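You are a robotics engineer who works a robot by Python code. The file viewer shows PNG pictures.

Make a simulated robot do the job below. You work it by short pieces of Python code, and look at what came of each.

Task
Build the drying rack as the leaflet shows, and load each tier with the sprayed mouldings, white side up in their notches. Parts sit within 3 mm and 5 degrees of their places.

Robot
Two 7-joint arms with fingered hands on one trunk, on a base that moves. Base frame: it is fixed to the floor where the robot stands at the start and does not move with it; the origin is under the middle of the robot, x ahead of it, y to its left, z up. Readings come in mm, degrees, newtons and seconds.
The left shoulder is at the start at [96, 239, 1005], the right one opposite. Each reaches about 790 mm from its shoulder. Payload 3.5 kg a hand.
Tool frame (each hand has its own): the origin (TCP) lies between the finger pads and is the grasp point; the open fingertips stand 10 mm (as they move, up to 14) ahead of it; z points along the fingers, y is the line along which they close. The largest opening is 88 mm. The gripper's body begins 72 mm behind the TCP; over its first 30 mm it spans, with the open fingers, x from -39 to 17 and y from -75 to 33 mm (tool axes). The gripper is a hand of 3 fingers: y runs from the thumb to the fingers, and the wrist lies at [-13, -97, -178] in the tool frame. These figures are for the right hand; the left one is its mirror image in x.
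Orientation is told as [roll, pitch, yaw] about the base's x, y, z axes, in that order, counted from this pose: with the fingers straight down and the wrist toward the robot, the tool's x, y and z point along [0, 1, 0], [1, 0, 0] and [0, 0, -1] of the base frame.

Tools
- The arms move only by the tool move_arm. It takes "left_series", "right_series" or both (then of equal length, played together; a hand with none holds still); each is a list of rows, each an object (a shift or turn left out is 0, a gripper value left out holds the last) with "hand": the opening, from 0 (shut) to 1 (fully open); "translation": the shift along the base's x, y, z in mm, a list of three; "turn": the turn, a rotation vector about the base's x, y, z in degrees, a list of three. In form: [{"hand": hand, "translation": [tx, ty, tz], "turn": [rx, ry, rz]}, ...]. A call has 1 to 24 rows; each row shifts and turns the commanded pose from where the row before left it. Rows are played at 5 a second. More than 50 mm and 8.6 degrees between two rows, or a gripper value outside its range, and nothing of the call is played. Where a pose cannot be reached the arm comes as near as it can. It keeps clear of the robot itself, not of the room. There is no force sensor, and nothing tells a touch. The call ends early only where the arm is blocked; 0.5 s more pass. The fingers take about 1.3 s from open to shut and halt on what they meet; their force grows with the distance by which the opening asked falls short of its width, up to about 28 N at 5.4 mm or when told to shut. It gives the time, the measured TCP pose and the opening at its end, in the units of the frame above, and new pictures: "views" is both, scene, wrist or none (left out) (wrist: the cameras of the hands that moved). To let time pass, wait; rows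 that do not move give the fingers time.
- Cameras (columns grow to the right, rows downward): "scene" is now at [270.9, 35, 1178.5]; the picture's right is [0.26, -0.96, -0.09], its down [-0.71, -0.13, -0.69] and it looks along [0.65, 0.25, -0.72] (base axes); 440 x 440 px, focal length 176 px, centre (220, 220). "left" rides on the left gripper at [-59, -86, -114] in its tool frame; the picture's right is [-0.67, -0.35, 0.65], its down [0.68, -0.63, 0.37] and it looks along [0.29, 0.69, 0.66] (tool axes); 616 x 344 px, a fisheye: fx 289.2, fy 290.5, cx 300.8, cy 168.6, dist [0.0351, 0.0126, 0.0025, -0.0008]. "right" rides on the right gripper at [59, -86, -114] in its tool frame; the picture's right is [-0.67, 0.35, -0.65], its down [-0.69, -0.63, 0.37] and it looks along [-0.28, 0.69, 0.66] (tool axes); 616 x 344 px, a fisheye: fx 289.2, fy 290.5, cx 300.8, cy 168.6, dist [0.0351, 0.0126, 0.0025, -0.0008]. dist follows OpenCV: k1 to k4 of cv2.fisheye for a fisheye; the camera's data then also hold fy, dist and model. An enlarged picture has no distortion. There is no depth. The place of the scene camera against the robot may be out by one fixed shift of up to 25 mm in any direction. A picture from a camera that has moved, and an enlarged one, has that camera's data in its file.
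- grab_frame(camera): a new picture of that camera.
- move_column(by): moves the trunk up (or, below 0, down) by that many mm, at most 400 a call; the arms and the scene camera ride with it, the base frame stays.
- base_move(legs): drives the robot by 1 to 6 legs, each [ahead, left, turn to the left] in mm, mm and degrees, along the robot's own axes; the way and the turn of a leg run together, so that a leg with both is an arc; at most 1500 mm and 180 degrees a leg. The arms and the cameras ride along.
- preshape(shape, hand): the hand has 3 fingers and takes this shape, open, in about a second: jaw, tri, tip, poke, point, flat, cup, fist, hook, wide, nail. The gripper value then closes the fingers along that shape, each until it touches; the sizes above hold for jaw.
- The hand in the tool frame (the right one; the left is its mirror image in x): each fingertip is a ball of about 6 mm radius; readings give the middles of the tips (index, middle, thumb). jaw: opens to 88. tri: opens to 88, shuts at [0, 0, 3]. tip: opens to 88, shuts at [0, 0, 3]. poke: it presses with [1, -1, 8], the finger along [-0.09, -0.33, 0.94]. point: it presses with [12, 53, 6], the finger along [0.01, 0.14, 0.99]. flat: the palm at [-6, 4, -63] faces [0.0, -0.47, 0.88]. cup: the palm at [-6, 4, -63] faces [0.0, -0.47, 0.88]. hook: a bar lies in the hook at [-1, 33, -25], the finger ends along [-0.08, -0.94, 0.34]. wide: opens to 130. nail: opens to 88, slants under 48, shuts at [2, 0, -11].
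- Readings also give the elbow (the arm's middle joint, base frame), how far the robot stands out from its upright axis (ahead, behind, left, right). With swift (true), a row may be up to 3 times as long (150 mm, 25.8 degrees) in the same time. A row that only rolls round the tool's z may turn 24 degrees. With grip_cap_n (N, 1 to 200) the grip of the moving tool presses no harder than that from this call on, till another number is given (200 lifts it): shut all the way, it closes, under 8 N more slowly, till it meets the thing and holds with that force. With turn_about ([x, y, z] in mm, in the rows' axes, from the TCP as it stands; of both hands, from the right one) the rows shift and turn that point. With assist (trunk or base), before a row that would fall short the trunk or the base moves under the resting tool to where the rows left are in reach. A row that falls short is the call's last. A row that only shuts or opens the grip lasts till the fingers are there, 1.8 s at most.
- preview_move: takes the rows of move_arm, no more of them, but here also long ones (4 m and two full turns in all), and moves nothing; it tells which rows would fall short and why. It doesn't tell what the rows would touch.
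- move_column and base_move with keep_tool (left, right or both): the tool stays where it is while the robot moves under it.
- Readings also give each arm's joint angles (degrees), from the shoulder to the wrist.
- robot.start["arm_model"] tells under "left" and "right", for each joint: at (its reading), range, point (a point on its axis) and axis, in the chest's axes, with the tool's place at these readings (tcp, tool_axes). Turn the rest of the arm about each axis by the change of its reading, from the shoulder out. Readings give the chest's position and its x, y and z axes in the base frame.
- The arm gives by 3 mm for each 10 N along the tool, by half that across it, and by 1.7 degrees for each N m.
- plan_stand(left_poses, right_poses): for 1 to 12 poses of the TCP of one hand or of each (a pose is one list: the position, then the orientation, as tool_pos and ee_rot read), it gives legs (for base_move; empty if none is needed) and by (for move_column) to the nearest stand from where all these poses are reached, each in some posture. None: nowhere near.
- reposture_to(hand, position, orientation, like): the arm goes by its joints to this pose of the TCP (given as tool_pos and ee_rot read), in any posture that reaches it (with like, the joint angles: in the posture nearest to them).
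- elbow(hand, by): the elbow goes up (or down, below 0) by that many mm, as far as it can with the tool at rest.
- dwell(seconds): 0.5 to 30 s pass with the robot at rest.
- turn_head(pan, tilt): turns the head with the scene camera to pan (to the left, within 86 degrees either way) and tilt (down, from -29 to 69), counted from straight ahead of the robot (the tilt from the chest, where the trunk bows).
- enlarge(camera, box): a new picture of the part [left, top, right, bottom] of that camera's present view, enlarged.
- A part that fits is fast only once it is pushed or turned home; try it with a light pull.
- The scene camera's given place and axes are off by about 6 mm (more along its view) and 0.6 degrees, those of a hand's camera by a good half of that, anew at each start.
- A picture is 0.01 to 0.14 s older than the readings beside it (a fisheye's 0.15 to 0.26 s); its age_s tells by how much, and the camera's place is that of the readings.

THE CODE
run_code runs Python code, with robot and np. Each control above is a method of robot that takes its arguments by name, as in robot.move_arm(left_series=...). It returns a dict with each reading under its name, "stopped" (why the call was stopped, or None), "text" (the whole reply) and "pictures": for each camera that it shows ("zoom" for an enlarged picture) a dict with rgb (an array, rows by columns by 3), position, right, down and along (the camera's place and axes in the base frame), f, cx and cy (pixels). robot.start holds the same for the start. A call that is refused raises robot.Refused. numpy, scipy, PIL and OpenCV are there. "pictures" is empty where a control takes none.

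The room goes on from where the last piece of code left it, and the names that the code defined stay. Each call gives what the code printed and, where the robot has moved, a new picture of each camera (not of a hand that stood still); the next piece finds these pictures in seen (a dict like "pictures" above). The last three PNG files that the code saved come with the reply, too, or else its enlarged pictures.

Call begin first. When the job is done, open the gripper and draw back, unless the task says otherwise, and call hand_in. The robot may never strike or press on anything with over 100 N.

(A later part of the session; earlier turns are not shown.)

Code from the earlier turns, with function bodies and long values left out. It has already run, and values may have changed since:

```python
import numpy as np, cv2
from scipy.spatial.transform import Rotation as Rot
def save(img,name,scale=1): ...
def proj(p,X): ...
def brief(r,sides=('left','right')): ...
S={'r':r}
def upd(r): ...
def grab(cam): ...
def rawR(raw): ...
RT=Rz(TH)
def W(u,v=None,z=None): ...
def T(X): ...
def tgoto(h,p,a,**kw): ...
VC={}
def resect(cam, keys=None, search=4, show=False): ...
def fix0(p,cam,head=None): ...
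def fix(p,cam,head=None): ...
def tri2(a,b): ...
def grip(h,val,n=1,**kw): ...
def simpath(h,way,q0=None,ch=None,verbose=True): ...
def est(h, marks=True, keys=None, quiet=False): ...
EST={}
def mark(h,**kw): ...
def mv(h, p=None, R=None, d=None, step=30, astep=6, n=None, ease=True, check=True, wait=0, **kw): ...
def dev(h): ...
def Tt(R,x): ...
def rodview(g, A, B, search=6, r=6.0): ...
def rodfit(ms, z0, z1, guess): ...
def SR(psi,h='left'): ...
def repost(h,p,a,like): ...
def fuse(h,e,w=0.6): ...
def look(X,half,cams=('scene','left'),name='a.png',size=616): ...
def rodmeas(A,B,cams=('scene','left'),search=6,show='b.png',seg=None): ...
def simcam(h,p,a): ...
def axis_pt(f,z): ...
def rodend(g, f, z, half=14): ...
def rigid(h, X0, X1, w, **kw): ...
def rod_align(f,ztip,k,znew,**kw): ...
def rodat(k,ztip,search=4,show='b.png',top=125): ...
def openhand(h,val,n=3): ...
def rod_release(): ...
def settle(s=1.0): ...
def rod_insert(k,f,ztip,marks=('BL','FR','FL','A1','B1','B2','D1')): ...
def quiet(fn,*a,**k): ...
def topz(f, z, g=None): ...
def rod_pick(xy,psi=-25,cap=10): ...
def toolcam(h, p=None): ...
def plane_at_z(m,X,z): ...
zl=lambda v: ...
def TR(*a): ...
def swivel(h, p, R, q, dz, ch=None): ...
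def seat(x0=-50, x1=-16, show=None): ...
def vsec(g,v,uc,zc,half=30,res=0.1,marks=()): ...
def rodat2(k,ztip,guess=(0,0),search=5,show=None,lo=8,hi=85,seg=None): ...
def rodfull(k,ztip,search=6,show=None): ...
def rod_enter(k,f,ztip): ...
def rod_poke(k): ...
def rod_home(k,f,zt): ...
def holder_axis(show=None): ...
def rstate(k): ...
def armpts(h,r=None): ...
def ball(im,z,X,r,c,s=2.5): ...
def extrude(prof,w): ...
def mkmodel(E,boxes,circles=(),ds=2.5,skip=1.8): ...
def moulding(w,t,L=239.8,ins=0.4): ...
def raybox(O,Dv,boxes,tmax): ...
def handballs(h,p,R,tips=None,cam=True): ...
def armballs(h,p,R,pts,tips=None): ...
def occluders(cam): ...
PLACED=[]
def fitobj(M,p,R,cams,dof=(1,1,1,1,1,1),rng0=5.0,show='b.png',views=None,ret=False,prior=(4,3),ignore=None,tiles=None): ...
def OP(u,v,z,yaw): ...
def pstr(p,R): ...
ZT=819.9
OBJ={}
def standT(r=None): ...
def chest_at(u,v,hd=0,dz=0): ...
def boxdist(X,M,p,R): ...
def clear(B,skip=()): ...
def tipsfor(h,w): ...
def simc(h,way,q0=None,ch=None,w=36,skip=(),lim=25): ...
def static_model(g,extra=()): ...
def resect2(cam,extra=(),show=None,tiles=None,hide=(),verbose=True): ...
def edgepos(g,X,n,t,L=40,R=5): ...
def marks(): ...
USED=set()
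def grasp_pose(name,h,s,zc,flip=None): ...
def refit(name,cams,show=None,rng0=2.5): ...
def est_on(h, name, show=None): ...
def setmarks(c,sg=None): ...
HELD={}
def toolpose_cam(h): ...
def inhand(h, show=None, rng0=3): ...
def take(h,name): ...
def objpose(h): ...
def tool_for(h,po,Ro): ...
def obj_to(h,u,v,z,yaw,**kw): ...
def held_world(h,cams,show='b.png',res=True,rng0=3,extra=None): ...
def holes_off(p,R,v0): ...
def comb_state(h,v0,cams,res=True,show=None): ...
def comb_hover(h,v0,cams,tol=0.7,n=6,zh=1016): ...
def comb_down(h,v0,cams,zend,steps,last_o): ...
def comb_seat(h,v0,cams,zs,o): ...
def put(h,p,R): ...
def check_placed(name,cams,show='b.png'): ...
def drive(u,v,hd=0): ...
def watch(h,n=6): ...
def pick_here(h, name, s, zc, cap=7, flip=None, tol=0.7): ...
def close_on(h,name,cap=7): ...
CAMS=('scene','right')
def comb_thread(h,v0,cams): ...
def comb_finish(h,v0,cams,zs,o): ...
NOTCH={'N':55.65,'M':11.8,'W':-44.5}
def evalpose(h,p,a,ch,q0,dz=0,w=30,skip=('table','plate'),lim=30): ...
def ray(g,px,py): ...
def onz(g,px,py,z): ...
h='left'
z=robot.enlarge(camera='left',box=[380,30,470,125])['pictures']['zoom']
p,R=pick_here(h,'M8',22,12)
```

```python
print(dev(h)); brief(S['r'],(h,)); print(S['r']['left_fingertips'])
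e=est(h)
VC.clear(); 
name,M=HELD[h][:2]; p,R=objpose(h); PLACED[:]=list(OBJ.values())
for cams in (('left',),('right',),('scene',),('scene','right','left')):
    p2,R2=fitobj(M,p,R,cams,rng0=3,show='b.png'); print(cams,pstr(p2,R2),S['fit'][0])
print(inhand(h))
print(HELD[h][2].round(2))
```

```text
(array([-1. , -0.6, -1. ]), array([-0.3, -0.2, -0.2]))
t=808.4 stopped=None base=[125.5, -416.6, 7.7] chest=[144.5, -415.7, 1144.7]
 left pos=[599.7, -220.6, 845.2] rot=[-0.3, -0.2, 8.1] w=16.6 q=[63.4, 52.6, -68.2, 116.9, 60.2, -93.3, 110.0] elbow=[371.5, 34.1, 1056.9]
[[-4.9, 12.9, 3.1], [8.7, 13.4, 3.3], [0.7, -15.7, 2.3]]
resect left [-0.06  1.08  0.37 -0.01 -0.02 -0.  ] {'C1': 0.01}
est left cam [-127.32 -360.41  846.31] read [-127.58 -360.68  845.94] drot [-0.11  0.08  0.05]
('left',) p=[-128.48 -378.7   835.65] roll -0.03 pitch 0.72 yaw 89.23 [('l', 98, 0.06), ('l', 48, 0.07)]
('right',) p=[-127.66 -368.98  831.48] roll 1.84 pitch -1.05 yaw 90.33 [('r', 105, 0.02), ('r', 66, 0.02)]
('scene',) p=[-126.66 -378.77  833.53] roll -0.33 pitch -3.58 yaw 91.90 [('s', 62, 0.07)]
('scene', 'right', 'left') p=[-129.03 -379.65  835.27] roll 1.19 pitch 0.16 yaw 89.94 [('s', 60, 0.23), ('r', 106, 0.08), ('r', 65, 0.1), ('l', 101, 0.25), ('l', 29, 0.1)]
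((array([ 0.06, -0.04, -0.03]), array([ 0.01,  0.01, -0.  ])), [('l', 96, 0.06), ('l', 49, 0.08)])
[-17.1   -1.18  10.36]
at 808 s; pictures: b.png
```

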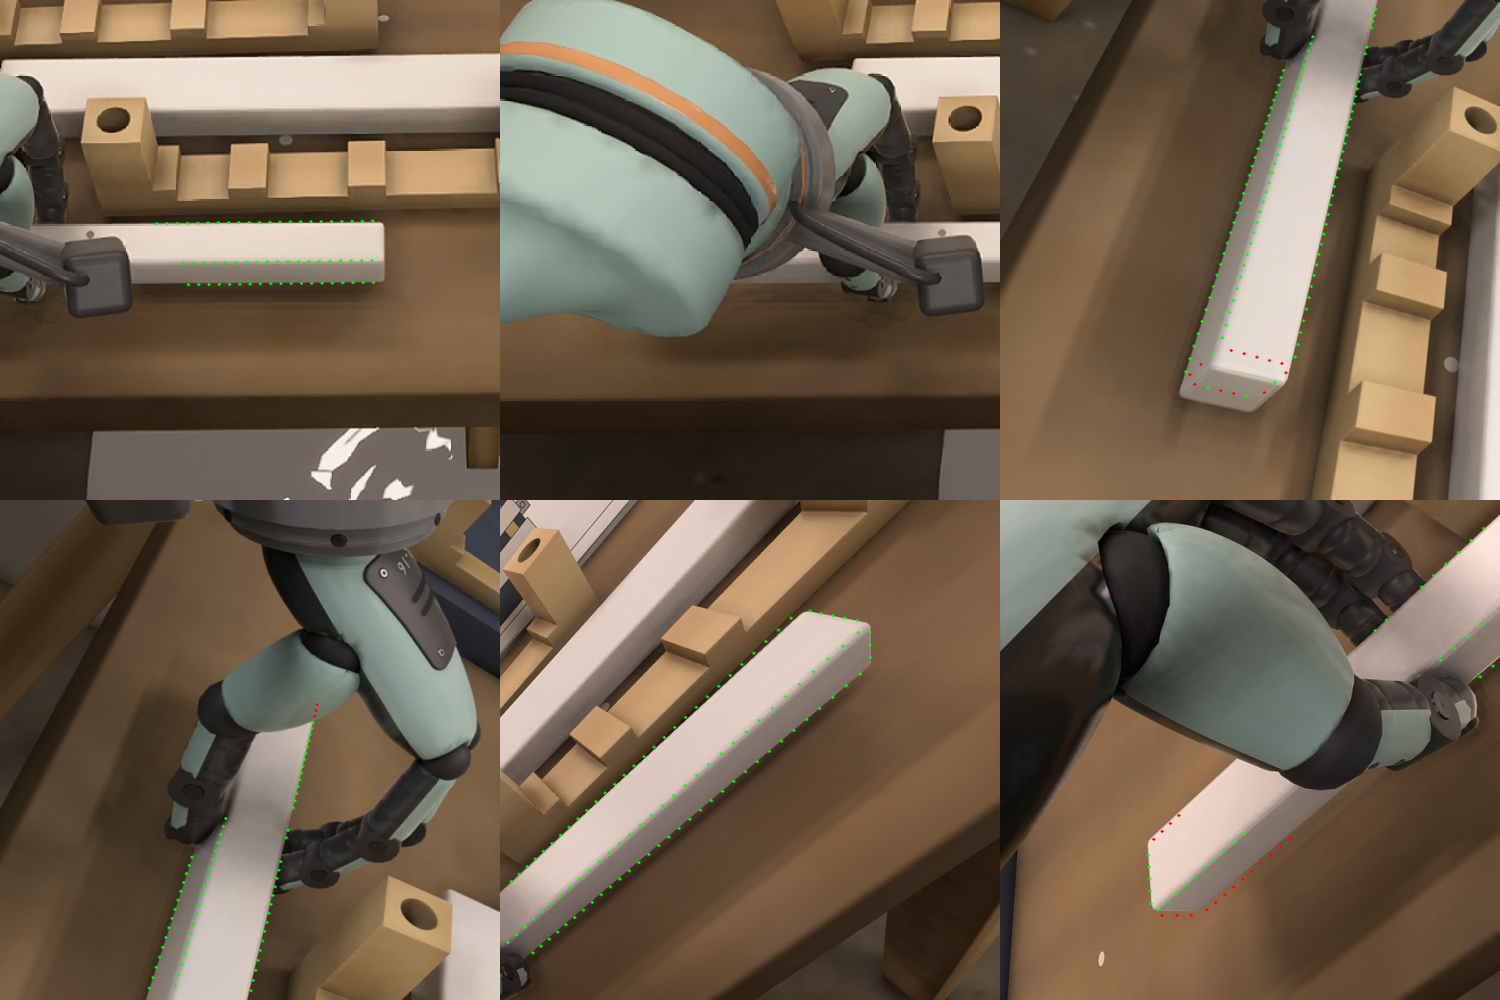

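```python
mv(h,d=[0,0,60],step=12); mv(h,d=[0,0,1075-T(EST[h][0])[2]],step=25,wait=0.6); print(inhand(h),HELD[h][2].round(2))
for st in [(-553,-127),(-553,-170),(-520,-150),(-560,-200)]:
    ch=chest_at(*st); print('stand',st)
    q0=[80,45,-60,100,110,-90,40]
    for p,w in (((55.65,20,866.9),22),((11.8,12,867.9),34),((-44.5,0,867.9),47)):
        for dz in (0,80): print(p,dz,evalpose('left',p,(0,),ch,q0,dz=dz,w=w,lim=25,skip=('table','plate','A','B')))
```

```text
((array([-2.82,  0.92,  3.31]), array([-4.21,  6.21, -1.43])), [('l', 102, 0.05), ('l', 49, 0.12)]) [-19.92  -0.26  13.67]
stand (-553, -127)
(55.65, 20, 866.9) 0 q [ 69.  47. -63.  90.  65. -80.  86.] e 0.0 m 53 elb [-225.  252. 1068.] {'FL': (-3.0, 52)}
(55.65, 20, 866.9) 80 q [ 88.  51. -92.  91.  69. -63.  95.] e 0.0 m 53 elb [-207.  243. 1150.] {'FL': (12.3, 52)}
(11.8, 12, 867.9) 0 q [ 68.  50. -65. 102.  64. -85.  95.] e 0.0 m 41 elb [-235.  269. 1070.] {'FL': (2.9, 52), 'FR': (9.2, 41)}
(11.8, 12, 867.9) 80 q [ 87.  54. -91. 102.  66. -70. 105.] e 0.0 m 41 elb [-215.  258. 1152.] {'FL': (13.6, 40), 'FR': (9.2, 41)}
(-44.5, 0, 867.9) 0 q [ 67.  53. -67. 115.  64. -93. 108.] e 0.0 m 29 elb [-243.  280. 1071.] {}
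(-44.5, 0, 867.9) 80 q [ 86.  56. -92. 115.  64. -79. 117.] e 0.0 m 28 elb [-221.  268. 1152.] {}
stand (-553, -170)
(55.65, 20, 866.9) 0 q [ 66.  52. -60.  92.  65. -76.  80.] e 0.0 m 52 elb [-243.  236. 1069.] {'FL': (-2.7, 52)}
(55.65, 20, 866.9) 80 q [ 86.  57. -91.  92.  68. -59.  90.] e 0.0 m 51 elb [-223.  228. 1152.] {'FL': (12.6, 52)}
(11.8, 12, 867.9) 0 q [ 64.  56. -62. 104.  64. -81.  90.] e 0.0 m 40 elb [-256.  254. 1074.] {'FL': (6.0, 52), 'FR': (9.2, 41)}
(11.8, 12, 867.9) 80 q [ 85.  60. -90. 104.  64. -66.  99.] e 0.0 m 40 elb [-235.  245. 1154.] {'FL': (13.6, 40), 'FR': (9.2, 41)}
(-44.5, 0, 867.9) 0 q [ 63.  60. -64. 117.  63. -88. 102.] e 0.0 m 27 elb [-268.  269. 1077.] {}
(-44.5, 0, 867.9) 80 q [ 85.  63. -92. 117.  61. -73. 112.] e 0.0 m 26 elb [-244.  256. 1159.] {}
stand (-520, -150)
(55.65, 20, 866.9) 0 q [ 66.  53. -62. 100.  64. -81.  89.] e 0.0 m 43 elb [-213.  261. 1071.] {'FL': (-2.3, 52)}
(55.65, 20, 866.9) 80 q [ 86.  57. -91. 101.  65. -65.  99.] e 0.0 m 43 elb [-192.  252. 1153.] {'FL': (13.2, 52)}
(11.8, 12, 867.9) 0 q [ 64.  56. -64. 111.  64. -87.  99.] e 0.0 m 32 elb [-223.  275. 1075.] {'FL': (2.3, 52), 'FR': (9.2, 41)}
(11.8, 12, 867.9) 80 q [ 86.  60. -92. 112.  63. -71. 109.] e 0.0 m 32 elb [-200.  263. 1158.] {'FL': (13.5, 53), 'FR': (9.2, 41)}
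(-44.5, 0, 867.9) 0 q [ 63.  59. -67. 124.  64. -95. 111.] e 0.0 m 20 elb [-231.  284. 1075.] {}
(-44.5, 0, 867.9) 80 q [ 85.  62. -93. 124.  61. -81. 120.] e 0.0 m 20 elb [-206.  270. 1156.] {}
stand (-560, -200)
(55.65, 20, 866.9) 0 q [ 64.  55. -58.  90.  66. -73.  75.] e 0.0 m 54 elb [-259.  218. 1070.] {'FL': (-2.0, 52)}
(55.65, 20, 866.9) 80 q [ 85.  59. -91.  90.  69. -55.  84.] e 0.0 m 53 elb [-239.  211. 1153.] {'FL': (13.1, 52)}
(11.8, 12, 867.9) 0 q [ 62.  59. -60. 102.  65. -77.  84.] e 0.0 m 41 elb [-275.  238. 1076.] {'FL': (9.1, 52), 'FR': (9.2, 41)}
(11.8, 12, 867.9) 80 q [ 84.  64. -90. 103.  65. -61.  94.] e 0.0 m 41 elb [-254.  229. 1156.] {'FL': (13.6, 40), 'FR': (9.2, 41)}
(-44.5, 0, 867.9) 0 q [ 60.  64. -62. 116.  63. -83.  96.] e 0.0 m 27 elb [-291.  255. 1082.] {}
(-44.5, 0, 867.9) 80 q [ 83.  68. -92. 116.  60. -69. 106.] e 0.0 m 27 elb [-267.  244. 1162.] {}
at 813 s; pictures: scene, left, 3824_zoom.png, 3825_zoom.png
```

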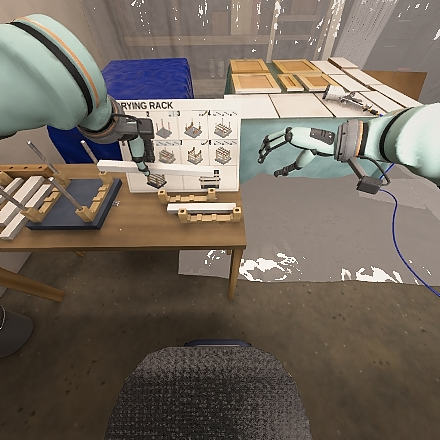

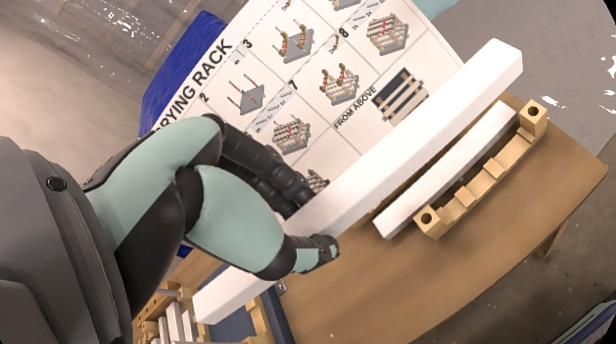

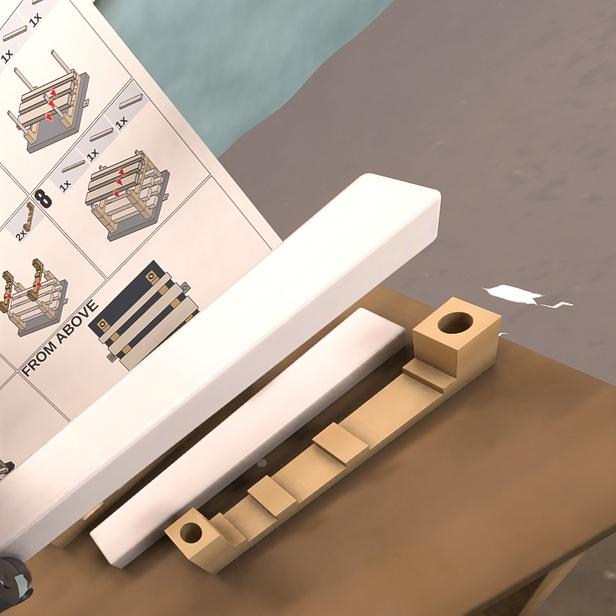

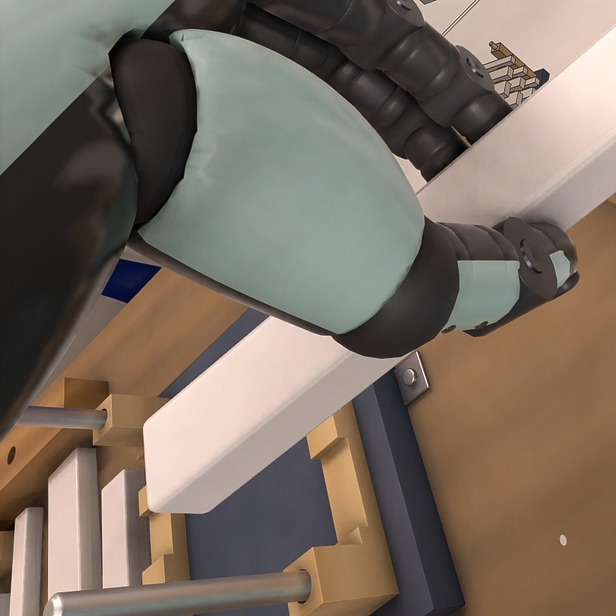

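```python
def ihs(h):
    d,f=inhand(h); n,M,pt,Rt=HELD[h]
    return 't=%.1f p %s rpy(world) %s %s tips %s'%(S['r']['time_s'],pt.round(2),Rot.from_matrix(RT.T@objpose(h)[1]).as_euler('xyz',degrees=True).round(2),f,S['r'][h+'_fingertips'])
print(ihs(h)); settle(1.0); print(ihs(h))
```

```text
t=812.7 p [-20.08  -0.24  13.65] rpy(world) [-4.11 -6.02 91.11] [('l', 97, 0.04), ('l', 54, 0.1)] tips [[-4.0, 11.6, 3.1], [9.1, 12.6, 3.0], [0.7, -15.7, 2.3]]
t=813.7 p [-20.06  -0.27  13.65] rpy(world) [-4.11 -6.05 91.12] [('l', 97, 0.04), ('l', 54, 0.11)] tips [[-4.0, 11.6, 3.1], [9.1, 12.6, 3.0], [0.7, -15.7, 2.3]]
at 814 s; pictures: scene, 3830_zoom.png, 3834_zoom.png, 3835_zoom.png
```

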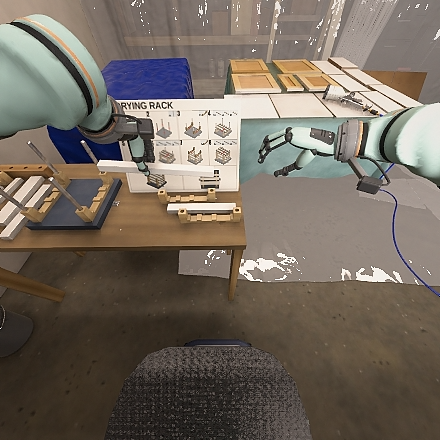

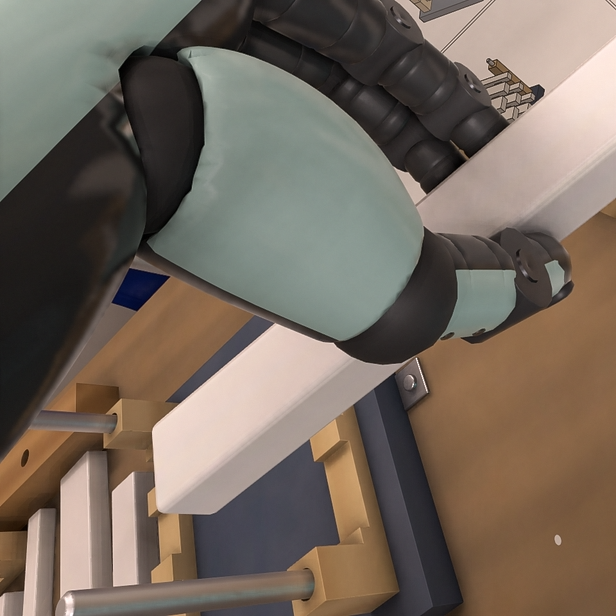

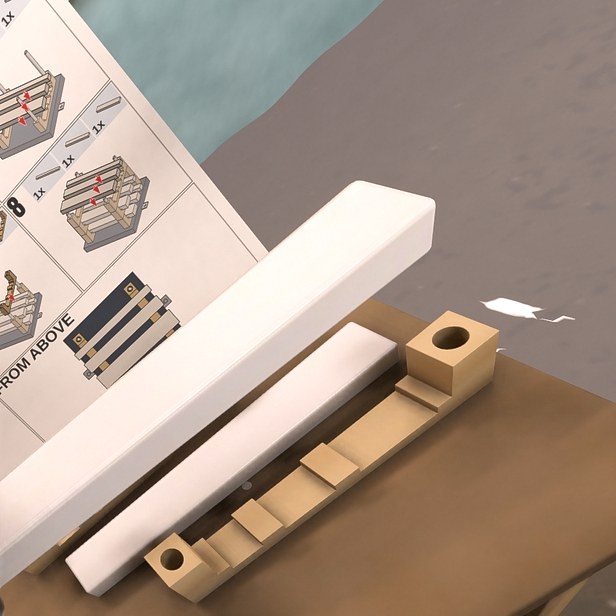

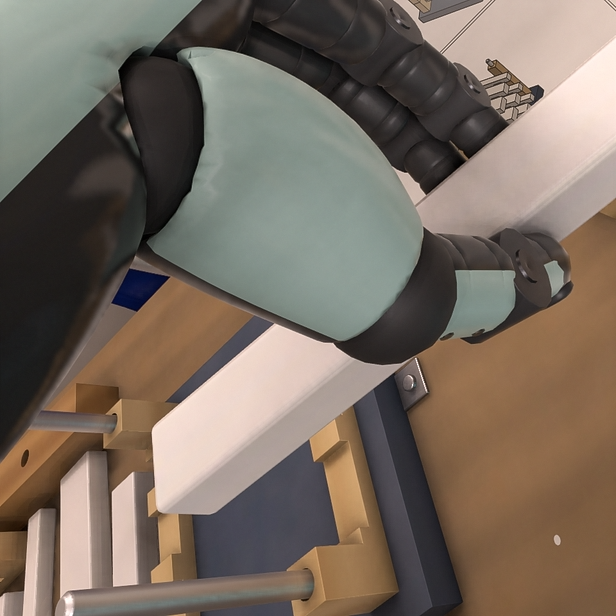

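```python
p,R=tool_for(h,*OP(-122,-262,ZT,90)); print(p,Rot.from_matrix(RT.T@R@TR(0).T@RT).as_euler('xyz',degrees=True).round(1))
simc(h,[(p+[0,0,60],(R,)),(p,(R,))],w=20)
obj_to(h,-122,-262,ZT+230,90,step=15,astep=2)
obj_to(h,-122,-262,ZT+25,90,step=15,wait=0.6); print(ihs(h)); fuse(h,est(h)); print(pstr(*objpose(h)))
look((-122,-262,ZT+20),130,cams=('scene','left','right'),size=500)
```

```text
[-120.631 -240.618  831.292] [-6.1  4.  -0.8]
[-121. -241.  891.]  [ 53.  74. -52. 117.  74. -73.  83.] err 0.0 m 27 elb [-397.    3. 1105.] {}
[-121. -241.  831.]  [ 48.  69. -54. 112.  64. -67.  82.] err 0.0 m 31 elb [-399.   -4. 1070.] {'table': (-0.7, 11)}
t=819.9 p [-20.36  -0.23  13.96] rpy(world) [ 4.05 -0.26 90.65] [('l', 97, 0.05), ('l', 55, 0.16)] tips [[-4.0, 11.6, 3.1], [9.7, 12.4, 3.1], [-0.6, -16.2, 2.9]]
resect left [-0.19  0.66 -0.32 -0.03 -0.01 -0.  ] {'D1': 0.01}
est left cam [-121.39 -241.83  856.32] read [-119.3  -241.98  855.64] drot [0.16 0.07 0.08]
p=[-122.21 -263.07  844.56] roll 3.95 pitch -0.29 yaw 90.70
at 820 s; pictures: scene, left, a.png
```

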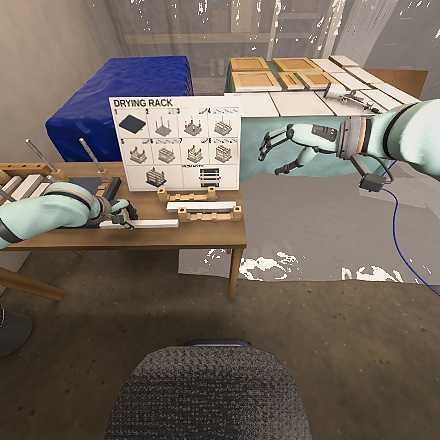

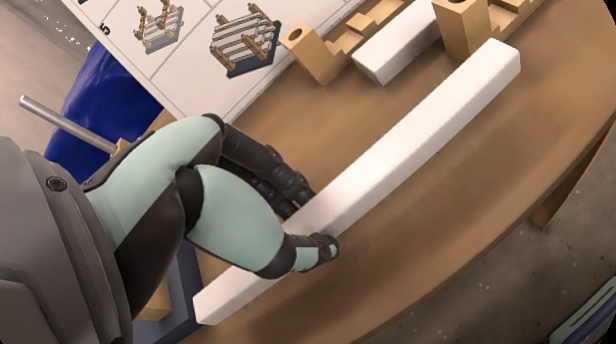

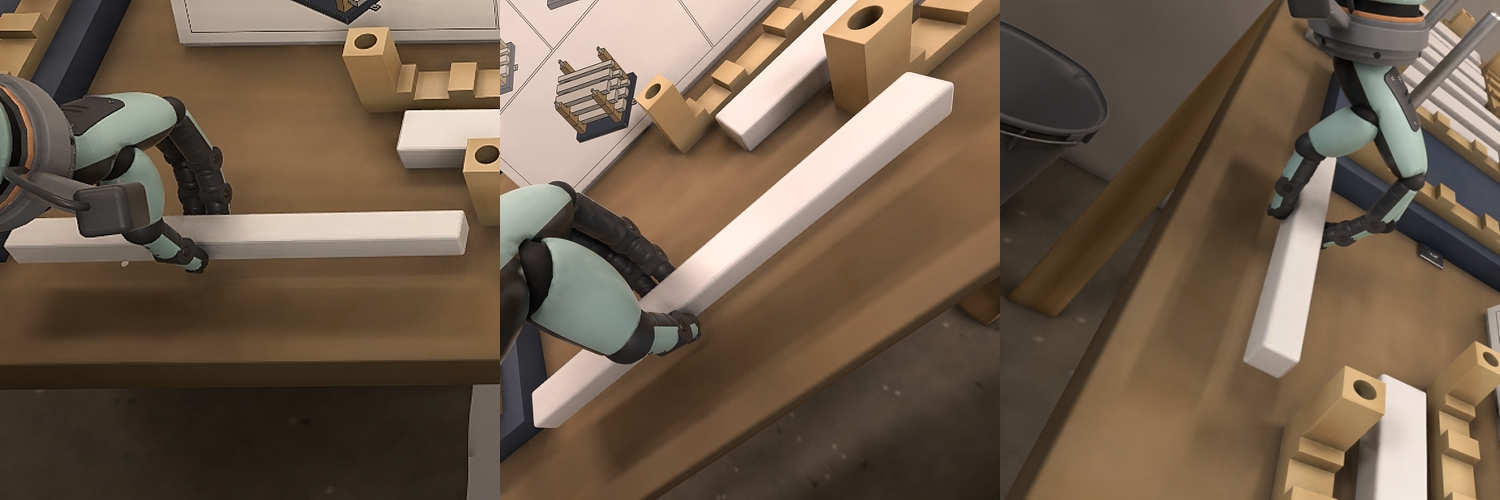

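```python
obj_to(h,-122,-262,ZT+5,90,step=6,astep=1.5,wait=0.5); print(ihs(h))
obj_to(h,-122,-262,ZT+0.0,90,step=2,astep=1,wait=0.5); print(ihs(h)); print(dev(h))
openhand(h,0.37,3); settle(0.5); put(h,*OP(-122,-262,ZT,90)); USED.discard('M8')
mv(h,d=[0,0,30],step=8); fuse(h,est(h,marks=False,quiet=True),0.3)
p,R=grasp_pose('M8',h,0,12); mv(h,p+[0,0,40],R,step=10,astep=3,wait=0.7); fuse(h,est(h))
p,R=pick_here(h,'M8',-1,12); print(p,T(EST[h][0]))
```

```text
t=821.8 p [-20.21  -0.84  13.98] rpy(world) [ 0.75 -0.3  88.58] [('l', 97, 0.03), ('l', 52, 0.12)] tips [[-4.0, 11.6, 3.1], [8.8, 13.4, 3.1], [0.0, -16.3, 1.7]]
t=823.3 p [-20.39  -0.74  14.22] rpy(world) [-0.35 -0.72 90.21] [('l', 97, 0.04), ('l', 46, 0.13)] tips [[-4.0, 11.6, 3.1], [8.8, 13.4, 3.1], [0.0, -16.3, 1.7]]
(array([-0.3,  0.1, -0.1]), array([-0.13,  0.39, -0.04]))
resect left [-0.12  1.13 -0.83 -0.05  0.   -0.01] {'C1': 0.02, 'D1': 0.03}
est left cam [-121.43 -261.63  871.28] read [-121.62 -261.45  870.74] drot [-0.01  0.15  0.08]
seen at p=[-123.01 -260.81  819.9 ] roll 0.00 pitch 0.00 yaw 90.19 dz 0.17 [('l', 99, 0.07), ('l', 53, 0.11)]
[-123.006 -261.813  831.9  ] [-121.678 -261.761  871.584]
at 829 s; pictures: scene, left, 3888_zoom.png, 3892_zoom.png, 3893_zoom.png
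```

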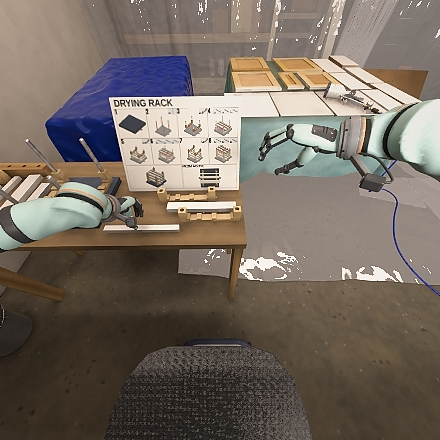

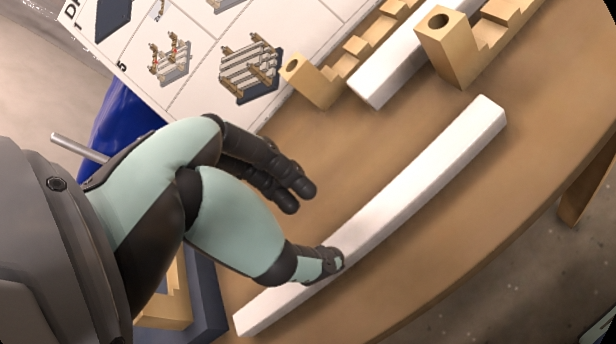

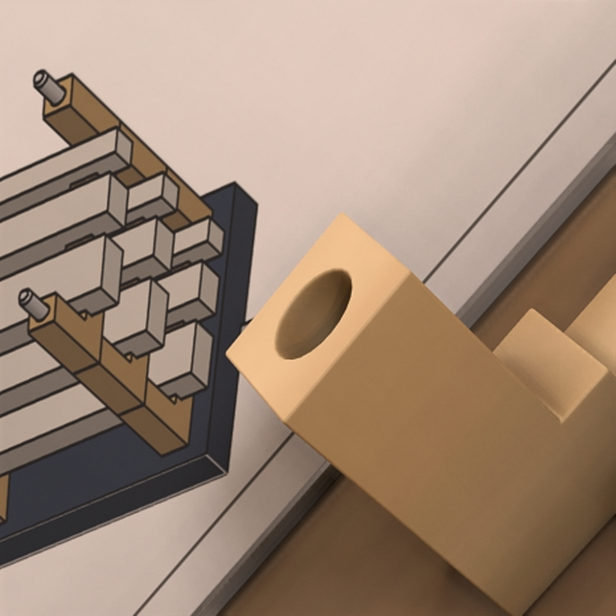

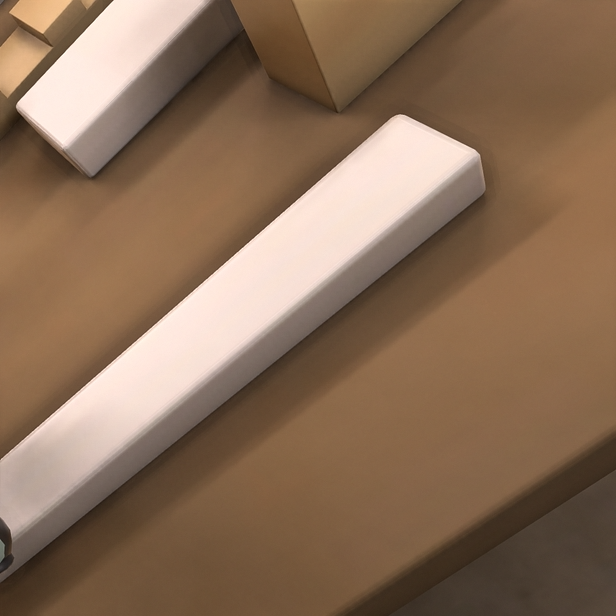

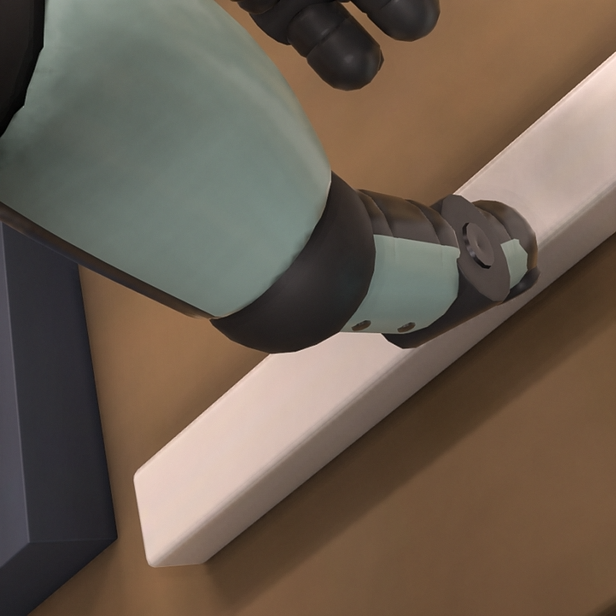

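```python
mv(h,p,R,step=8,wait=0.6)
p,R=pick_here(h,'M8',-1,12); print(p,T(EST[h][0]))
mv(h,p,R,n=1,wait=0.5)
close_on(h,'M8',8)
mv(h,d=[0,0,15],step=4,wait=0.6); print(ihs(h))
mv(h,d=[0,0,60],step=12,wait=0.5); print(ihs(h))
mv(h,d=[0,0,1075-T(EST[h][0])[2]],step=20,wait=0.6); print(ihs(h))
inhand(h,show='b.png')
```

```text
seen at p=[-122.4  -260.89  819.9 ] roll 0.00 pitch 0.00 yaw 90.01 dz 1.62 [('l', 94, 0.13), ('l', 56, 0.16)]
[-122.399 -261.889  831.9  ] [-123.006 -261.813  832.875]
closed 14.1 [[-5.8, 12.7, 4.1], [8.8, 14.3, 2.4], [-0.3, -13.2, 3.1]]
((array([-0.69,  1.18,  1.33]), array([-4.19,  0.64,  0.38])), [('l', 91, 0.02), ('l', 54, 0.09)])
t=836.0 p [ 0.5   1.05 13.33] rpy(world) [-2.95 -2.07 88.18] [('l', 90, 0.02), ('l', 42, 0.11)] tips [[-5.8, 12.7, 4.1], [9.1, 14.6, 2.4], [-0.3, -13.2, 3.1]]
t=838.0 p [ 0.33  1.19 13.52] rpy(world) [-2.93 -2.31 88.29] [('l', 91, 0.03), ('l', 43, 0.08)] tips [[-5.8, 12.7, 4.1], [9.1, 14.6, 2.4], [-0.3, -13.2, 3.1]]
t=841.0 p [ 0.04  1.28 13.7 ] rpy(world) [-2.63 -2.65 88.4 ] [('l', 90, 0.07), ('l', 43, 0.12)] tips [[-5.8, 12.7, 4.1], [9.1, 14.6, 2.4], [-0.3, -13.2, 3.1]]
at 841 s; pictures: scene, left, b.png
```

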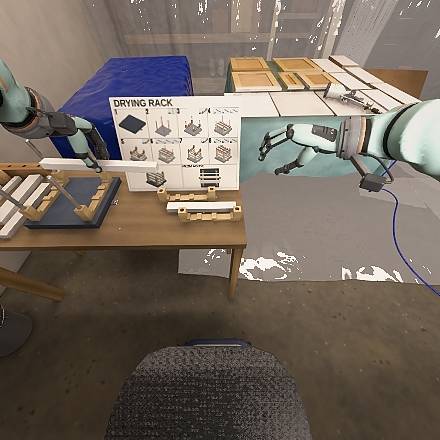

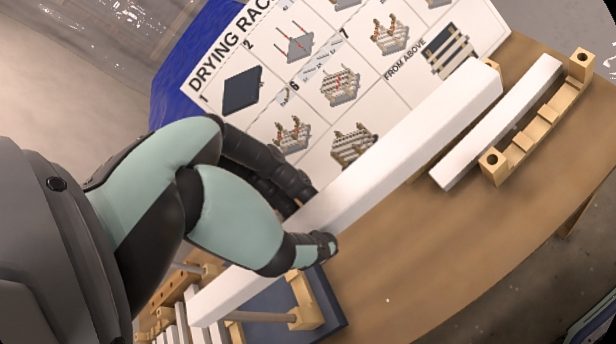

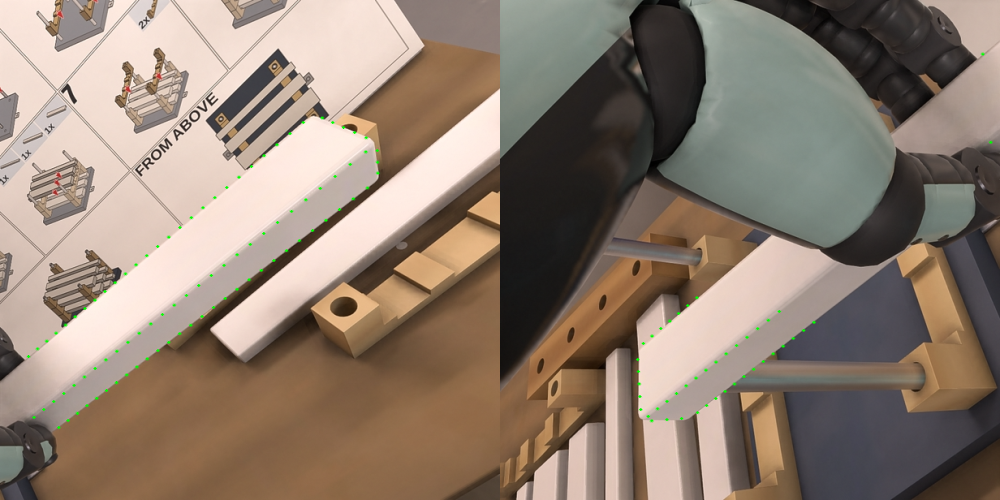

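```python
drive(-553,-135); upd(robot.turn_head(pan=10,tilt=40)); print(ihs(h))
p,R=tool_for(h,*OP(NOTCH['N'],0,1045,90))
simc(h,[(p,(R,)),(p-[0,0,100],(R,)),(p-[0,0,190],(R,))],w=20,skip=('table','plate'))
obj_to(h,NOTCH['N'],0,1045,90,step=15,astep=2,wait=0.6); brief(S['r'],(h,)); print(ihs(h))
p,R=held_world(h,CAMS,res='v'); print(pstr(p,R),S['fit'][0])
```

```text
stand [-552.4 -134.4    0.1]
t=845.7 p [-0.03  0.12 13.59] rpy(world) [-0.   -2.09 88.67] [('l', 90, 0.05), ('l', 43, 0.08)] tips [[-6.3, 12.8, 4.4], [8.3, 13.6, 2.4], [0.1, -15.1, 3.8]]
[  56.    1. 1059.]  [  86.   50.  -52.   92.   91. -104.   91.] err 0.0 m 52 elb [-207.  236. 1153.] {}
[ 56.   1. 959.]  [ 75.  48. -55.  94.  77. -94.  90.] err 0.0 m 50 elb [-216.  242. 1097.] {}
[ 56.   1. 869.]  [ 67.  44. -58.  90.  65. -84.  88.] err 0.0 m 53 elb [-226.  237. 1050.] {'FL': (-6.8, 51)}
t=849.6 stopped=None base=[147.4, -55.9, 8.1] chest=[164.5, -55.3, 1140.4]
 left pos=[731.3, 166.3, 1057.6] rot=[-2.3, 0.1, 10.1] w=13.6 q=[86.5, 51.1, -52.4, 92.6, 91.5, -103.5, 91.2] elbow=[437.4, 363.3, 1158.3]
t=849.6 p [ 0.38  0.07 13.39] rpy(world) [ 0.13  1.84 90.47] [('l', 91, 0.05), ('l', 45, 0.07)] tips [[-6.3, 12.8, 4.4], [11.0, 13.2, 2.7], [0.1, -15.1, 3.8]]
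resect2 scene [-0.16 -0.06 -0.13  0.03 -0.01  0.03] [('s', 283, 0.15), ('s', 209, 0.13), ('s', 475, 0.11), ('s', 403, 0.13), ('s', 445, 0.11)]
resect2 right [-1.15 -0.09  1.25 -0.05 -0.01 -0.04] [('r', 225, 0.1), ('r', 424, 0.15), ('r', 287, 0.09), ('r', 743, 0.11), ('r', 466, 0.1)]
p=[  54.31    1.56 1047.75] roll 0.30 pitch 2.06 yaw 90.65 [('s', 84, 0.1), ('s', 93, 0.11), ('r', 68, 0.18), ('r', 68, 0.11)]
at 850 s; pictures: scene, right, left, b.png
```

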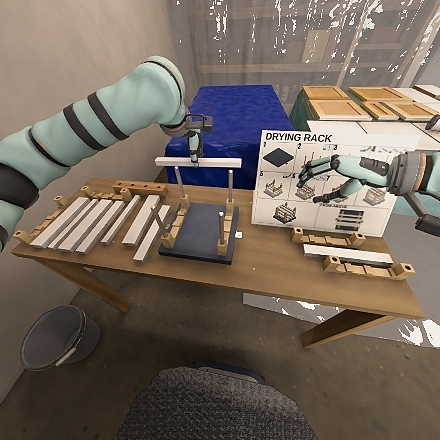

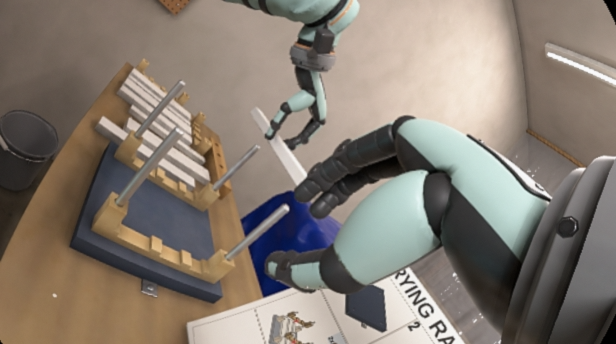

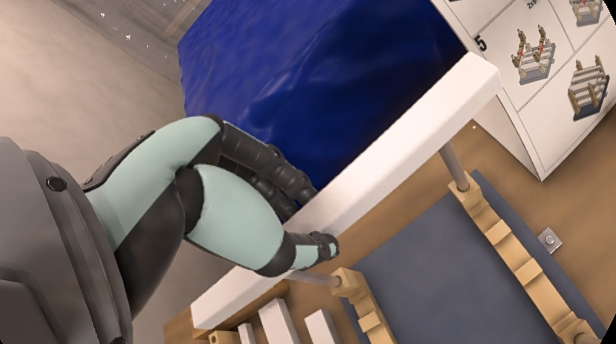

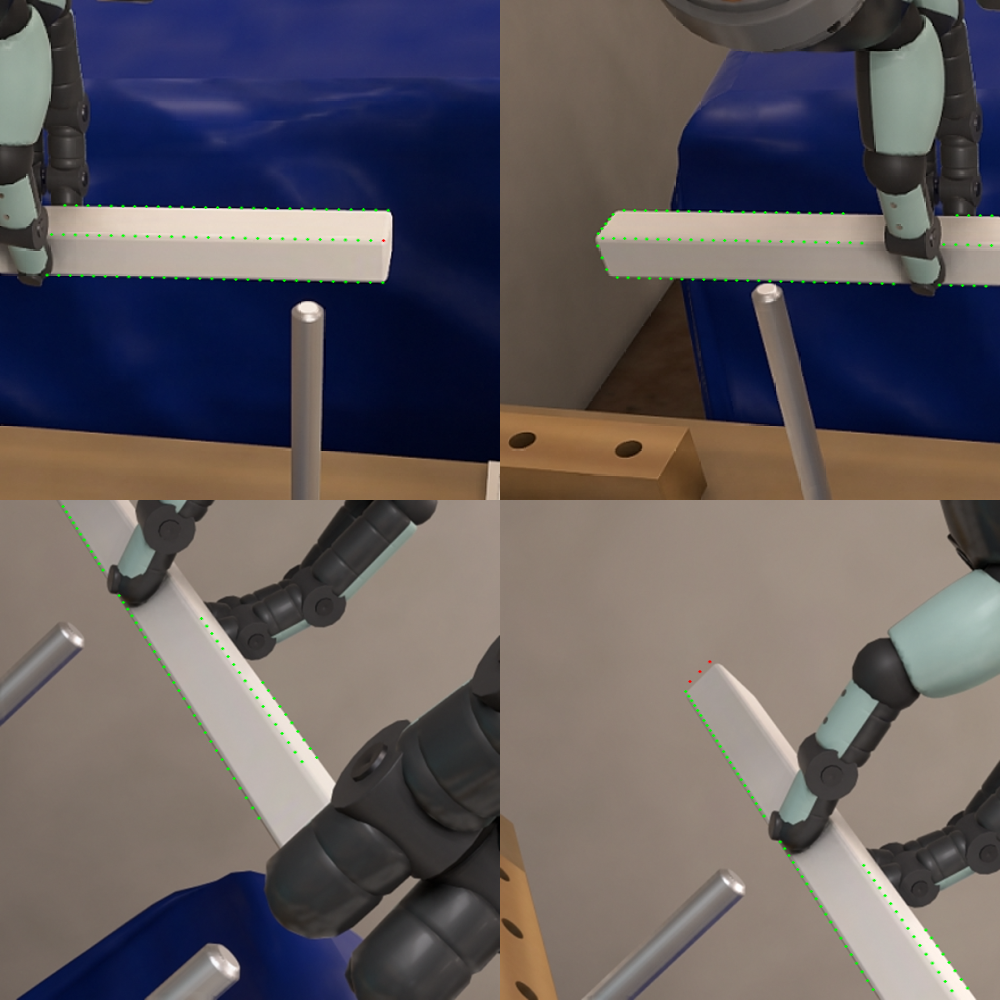

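```python
p,R=tool_for(h,*OP(NOTCH['N'],0,1045,90)); q0=np.array(S['r']['left_joint angles'])
for dz in (60,100,140):
    q=swivel(h,EST[h][0],EST[h][1],q0,dz,None); print('dz',dz,q.round())
    simc(h,[(p,(R,)),(p-[0,0,100],(R,)),(p-[0,0,191],(R,))],q0=q,w=20,skip=('table','plate'),lim=30)
save(np.zeros((8,8,3),np.uint8),'a.png')
```

```text
dz 60 [100.  56. -75.  92.  95. -86.  90.]
[  57.   -1. 1056.]  [101.  55. -75.  92.  95. -87.  89.] err 0.0 m 52 elb [-216.  236. 1218.] {}
[ 57.  -1. 956.]  [ 91.  53. -79.  93.  81. -79.  93.] err 0.0 m 50 elb [-210.  239. 1167.] {}
[ 57.  -1. 865.]  [ 82.  48. -81.  89.  68. -71.  95.] err 0.0 m 54 elb [-208.  231. 1117.] {'FR': (28.5, 41), 'FL': (9.4, 51)}
dz 100 [111.  58. -90.  92.  98. -75.  88.]
[  57.   -1. 1056.]  [111.  56. -91.  92.  97. -76.  88.] err 0.0 m 52 elb [-225.  229. 1258.] {}
[ 57.  -1. 956.]  [102.  53. -94.  93.  83. -68.  94.] err 0.0 m 50 elb [-210.  228. 1211.] {}
[ 57.  -1. 865.]  [ 92.  48. -96.  89.  70. -62.  99.] err 0.0 m 50 elb [-200.  219. 1158.] {'FR': (28.5, 41), 'FL': (20.8, 52)}
dz 140 [ 122.   56. -107.   92.  102.  -63.   86.]
[  57.   -1. 1056.]  [ 122.   55. -108.   92.  101.  -64.   86.] err 0.0 m 39 elb [-235.  211. 1299.] {}
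[ 57.  -1. 956.]  [ 113.   51. -111.   93.   85.  -56.   96.] err 0.0 m 36 elb [-212.  206. 1254.] {}
[ 57.  -1. 865.]  [ 103.   46. -112.   89.   71.  -52.  104.] err 0.0 m 34 elb [-194.  195. 1199.] {'FR': (28.5, 41), 'FL': (29.4, 52)}
at 850 s; pictures: a.png
```

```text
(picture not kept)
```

```python
def armclear(h,skip=('table','plate'),lim=30):
    p,R=EST[h]; return {k:d for k,d in clear(armballs(h,p,R,armpts(h)[0]),skip).items() if d[0]<lim}
def moff(p,R,uc):
    # (u error, z) of the moulding's bottom centre line where it crosses the two rails, and v of its middle
    c=T(p); ax=RT.T@R[:,0]; ax=ax*np.sign(ax[1])
    L=c+ax*(84.4-c[1])/ax[1]; Rr=c+ax*(-84.4-c[1])/ax[1]
    return np.array([L[0]-uc,Rr[0]-uc]),np.array([L[2],Rr[2]]),c[1]
def mstate(h,cams,uc,show=None,res=True):
    p,R=held_world(h,cams,show=show,res=res); du,z,v=moff(p,R,uc); e=Rot.from_matrix(RT.T@R).as_euler('xyz',degrees=True)
    print('t=%.0f du(L,R) %s z %s v %.2f roll %.1f'%(S['r']['time_s'],du.round(2),z.round(2),v,e[0]),[(i[0],i[1],i[2]) for i in S['fit'][0]],armclear(h)); return du,z,v
r=upd(robot.elbow(hand=h,by=120)); settle(0.6); brief(S['r'],(h,)); print(dev(h))
uc=NOTCH['N']; mstate(h,CAMS,uc)
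obj_to(h,uc,0,970,90,step=12,astep=1.5,wait=0.6); mstate(h,CAMS,uc); brief(S['r'],(h,))
obj_to(h,uc,0,905,90,step=12,astep=1.5,wait=0.6); mstate(h,CAMS,uc,show='b.png'); brief(S['r'],(h,))
```

```text
t=851.6 stopped=None base=[147.4, -55.9, 8.1] chest=[164.9, -56.3, 1140.8]
 left pos=[731.8, 165.7, 1058.1] rot=[-2.3, 0.1, 10.1] w=14.6 q=[114.3, 58.3, -94.7, 93.1, 98.9, -72.5, 88.5] elbow=[415.9, 354.0, 1271.5]
(array([1.4, 2.9, 0.3]), array([-0.06, -0.07,  0.03]))
t=852 du(L,R) [ 1.08 -3.16] z [1047.31 1048.37] v 2.59 roll 0.3 [('s', 84, 0.06), ('s', 91, 0.08), ('r', 98, 0.21), ('r', 101, 0.21)] {}
t=855 du(L,R) [-0.69  2.26] z [967.87 969.04] v 0.37 roll 0.1 [('s', 83, 0.22), ('s', 94, 0.21), ('r', 105, 0.1), ('r', 90, 0.16)] {}
t=854.6 stopped=None base=[147.4, -55.9, 8.1] chest=[164.6, -56.3, 1140.8]
 left pos=[732.1, 163.0, 980.3] rot=[-2.1, -0.3, 11.2] w=14.8 q=[106.7, 55.4, -96.9, 95.3, 86.2, -67.4, 96.3] elbow=[429.4, 354.8, 1236.1]
t=857 du(L,R) [6.69 3.69] z [898.96 903.67] v 2.77 roll -0.5 [('s', 91, 0.12), ('s', 102, 0.17), ('r', 102, 0.06), ('r', 77, 0.09)] {}
t=857.0 stopped=None base=[147.4, -55.9, 8.1] chest=[164.0, -56.1, 1145.0]
 left pos=[733.0, 160.8, 917.7] rot=[-1.5, -0.4, 10.5] w=12.9 q=[99.3, 51.5, -98.5, 93.4, 75.9, -63.3, 99.9] elbow=[440.4, 349.4, 1200.5]
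at 857 s; pictures: scene, left, b.png
```

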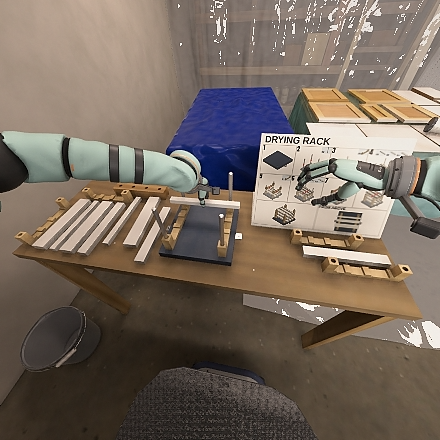

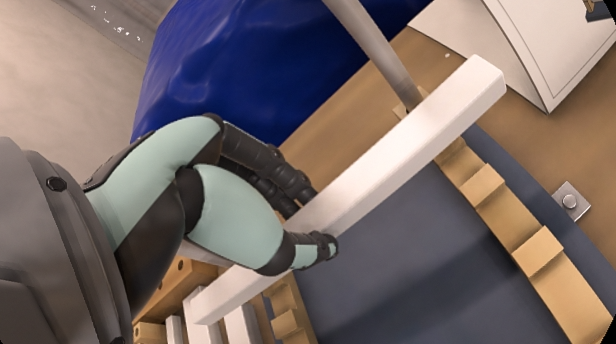

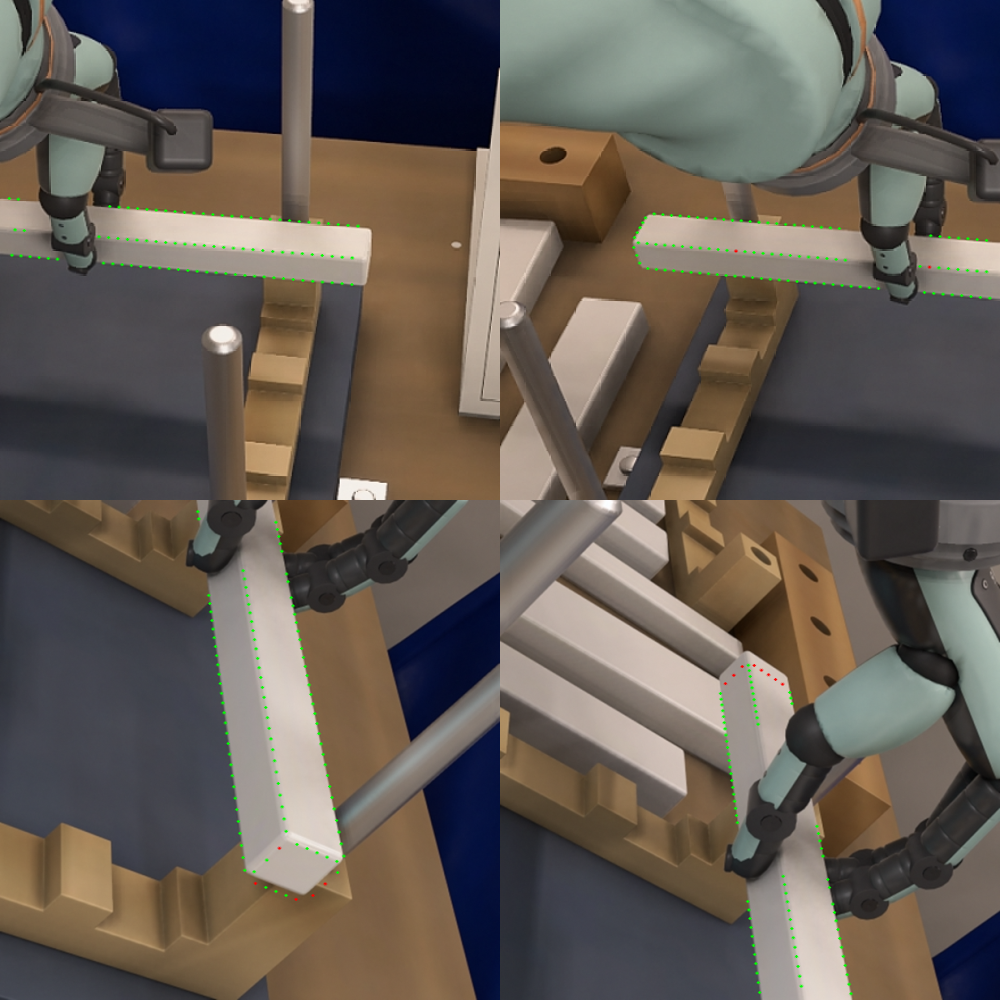

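```python
for c in ('scene','left','right'): print(c,T(grab(c)['position']).round())
pts=np.array([[55,-120,860],[55,120,860],[-45,-120,860],[-45,120,860],[55,-120,970],[55,120,970],[-45,-120,970],[-45,120,970]],float)
for p,a in (((-60,-250,1075),(68,-35)),((60,-250,1075),(68,-35)),((60,-250,1075),(90,-35)),((60,-250,1075),(90,-20)),((60,-260,1075),(80,-25)),((70,-260,1060),(75,-25))):
    g=simcam('right',p,a); print(p,a,T(g['position']).round(),proj(g,W(pts)).round().astype(int).tolist())
    print('   ',evalpose('right',p,a,None,S['r']['right_joint angles'],lim=90))
save(np.zeros((8,8,3),np.uint8),'a.png')
```

```text
scene [-366. -140. 1313.]
left [ -28.  -62. 1032.]
right [-168. -361. 1117.]
(-60, -250, 1075) (68, -35) [-167. -349. 1116.] [[199, 291], [190, 186], [132, 265], [147, 158], [255, 244], [227, 147], [187, 206], [186, 114]]
    q [ 58.  72. -38. 114. 127. -38. -21.] e 0.0 m 30 elb [-314. -625. 1114.] {}
(60, -250, 1075) (68, -35) [ -47. -349. 1116.] [[117, 258], [138, 152], [36, 216], [92, 119], [171, 197], [177, 107], [81, 138], [130, 68]]
    q [ 69.  54. -40.  80. 136. -55. -32.] e 0.0 m 28 elb [-242. -555. 1096.] {}
(60, -250, 1075) (90, -35) [  -2. -381. 1116.] [[153, 279], [198, 198], [88, 222], [159, 162], [210, 224], [237, 160], [137, 156], [197, 120]]
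    q [ 78.  43. -39.  51. 161. -93. -44.] e 0.0 m 3 elb [-203. -493. 1111.] {}
(60, -250, 1075) (90, -20) [  -2. -366. 1148.] [[184, 237], [237, 156], [125, 183], [200, 119], [237, 192], [277, 120], [168, 125], [238, 79]]
    q [ 86.  44. -48.  52. 154. -96. -36.] e 0.0 m 9 elb [-196. -483. 1146.] {}
(60, -260, 1075) (80, -25) [ -23. -370. 1138.] [[161, 235], [200, 145], [94, 187], [160, 112], [213, 184], [238, 106], [137, 123], [196, 68]]
    q [ 79.  50. -44.  65. 147. -80. -34.] e 0.0 m 16 elb [-216. -523. 1126.] {}
(70, -260, 1060) (75, -25) [ -22. -362. 1123.] [[151, 220], [187, 126], [80, 173], [144, 93], [205, 163], [225, 84], [123, 101], [181, 46]]
    q [ 77.  50. -45.  67. 142. -73. -33.] e 0.0 m 21 elb [-220. -527. 1118.] {'leaf': (86.3, 11)}
at 857 s; pictures: a.png
```

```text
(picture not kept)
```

```python
OBS=((95,-270,1060),(72,-25))
simc('right',[OBS],lim=80); print(T(simcam('right',*OBS)['position']).round())
mv('right',*OBS,step=20,wait=0.7); brief(S['r'],('right','left'))
print(ihs(h)); fuse(h,est(h,marks=False),0.5); print(pstr(*objpose(h)))
mstate(h,CAMS,uc,show='b.png',res='v')
```

```text
[  95. -270. 1060.] (72, -25) [ 79.  48. -45.  59. 142. -74. -35.] err 0.0 m 22 elb [-212. -514. 1122.] {'leaf': (64.1, 11)}
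[  -2. -367. 1123.]
t=860.6 stopped=None base=[147.4, -55.9, 8.1] chest=[164.1, -55.4, 1144.8]
 right pos=[806.9, -99.9, 1059.3] rot=[0.0, -25.1, 80.1] w=30.4 q=[77.6, 48.2, -42.7, 61.1, 140.2, -74.4, -33.6] elbow=[533.7, -383.9, 1118.6]
 left pos=[733.0, 161.1, 917.8] rot=[-1.5, -0.4, 10.5] w=12.3 q=[99.3, 51.6, -98.5, 93.6, 75.8, -63.4, 100.1] elbow=[440.4, 349.4, 1200.5]
t=860.6 p [ 6.05  2.17 15.62] rpy(world) [ 0.96  0.33 90.43] [('l', 78, 0.04), ('l', 46, 0.06)] tips [[-4.9, 12.9, 3.8], [9.1, 14.0, 3.2], [-0.4, -13.5, 3.0]]
est left cam [ 55.22  -1.39 917.73] read [ 57.49  -1.22 918.54] drot [0.1  0.07 0.19]
p=[ 58.02   3.83 901.95] roll 0.92 pitch 0.30 yaw 90.47
resect2 scene [ 0.17  0.01 -0.1   0.   -0.02  0.01] [('s', 161, 0.12), ('s', 152, 0.21), ('s', 403, 0.11), ('s', 309, 0.15), ('s', 443, 0.12)]
resect2 right [-0.05  0.96  0.6  -0.02  0.01 -0.04] [('r', 111, 0.05), ('r', 338, 0.08), ('r', 337, 0.07), ('r', 535, 0.14), ('r', 450, 0.09)]
t=861 du(L,R) [-0.5   1.95] z [905.7  904.78] v 0.09 roll 1.8 [('s', 95, 0.13), ('s', 101, 0.23), ('r', 108, 0.05), ('r', 74, 0.05)] {}
at 861 s; pictures: scene, right, b.png
```

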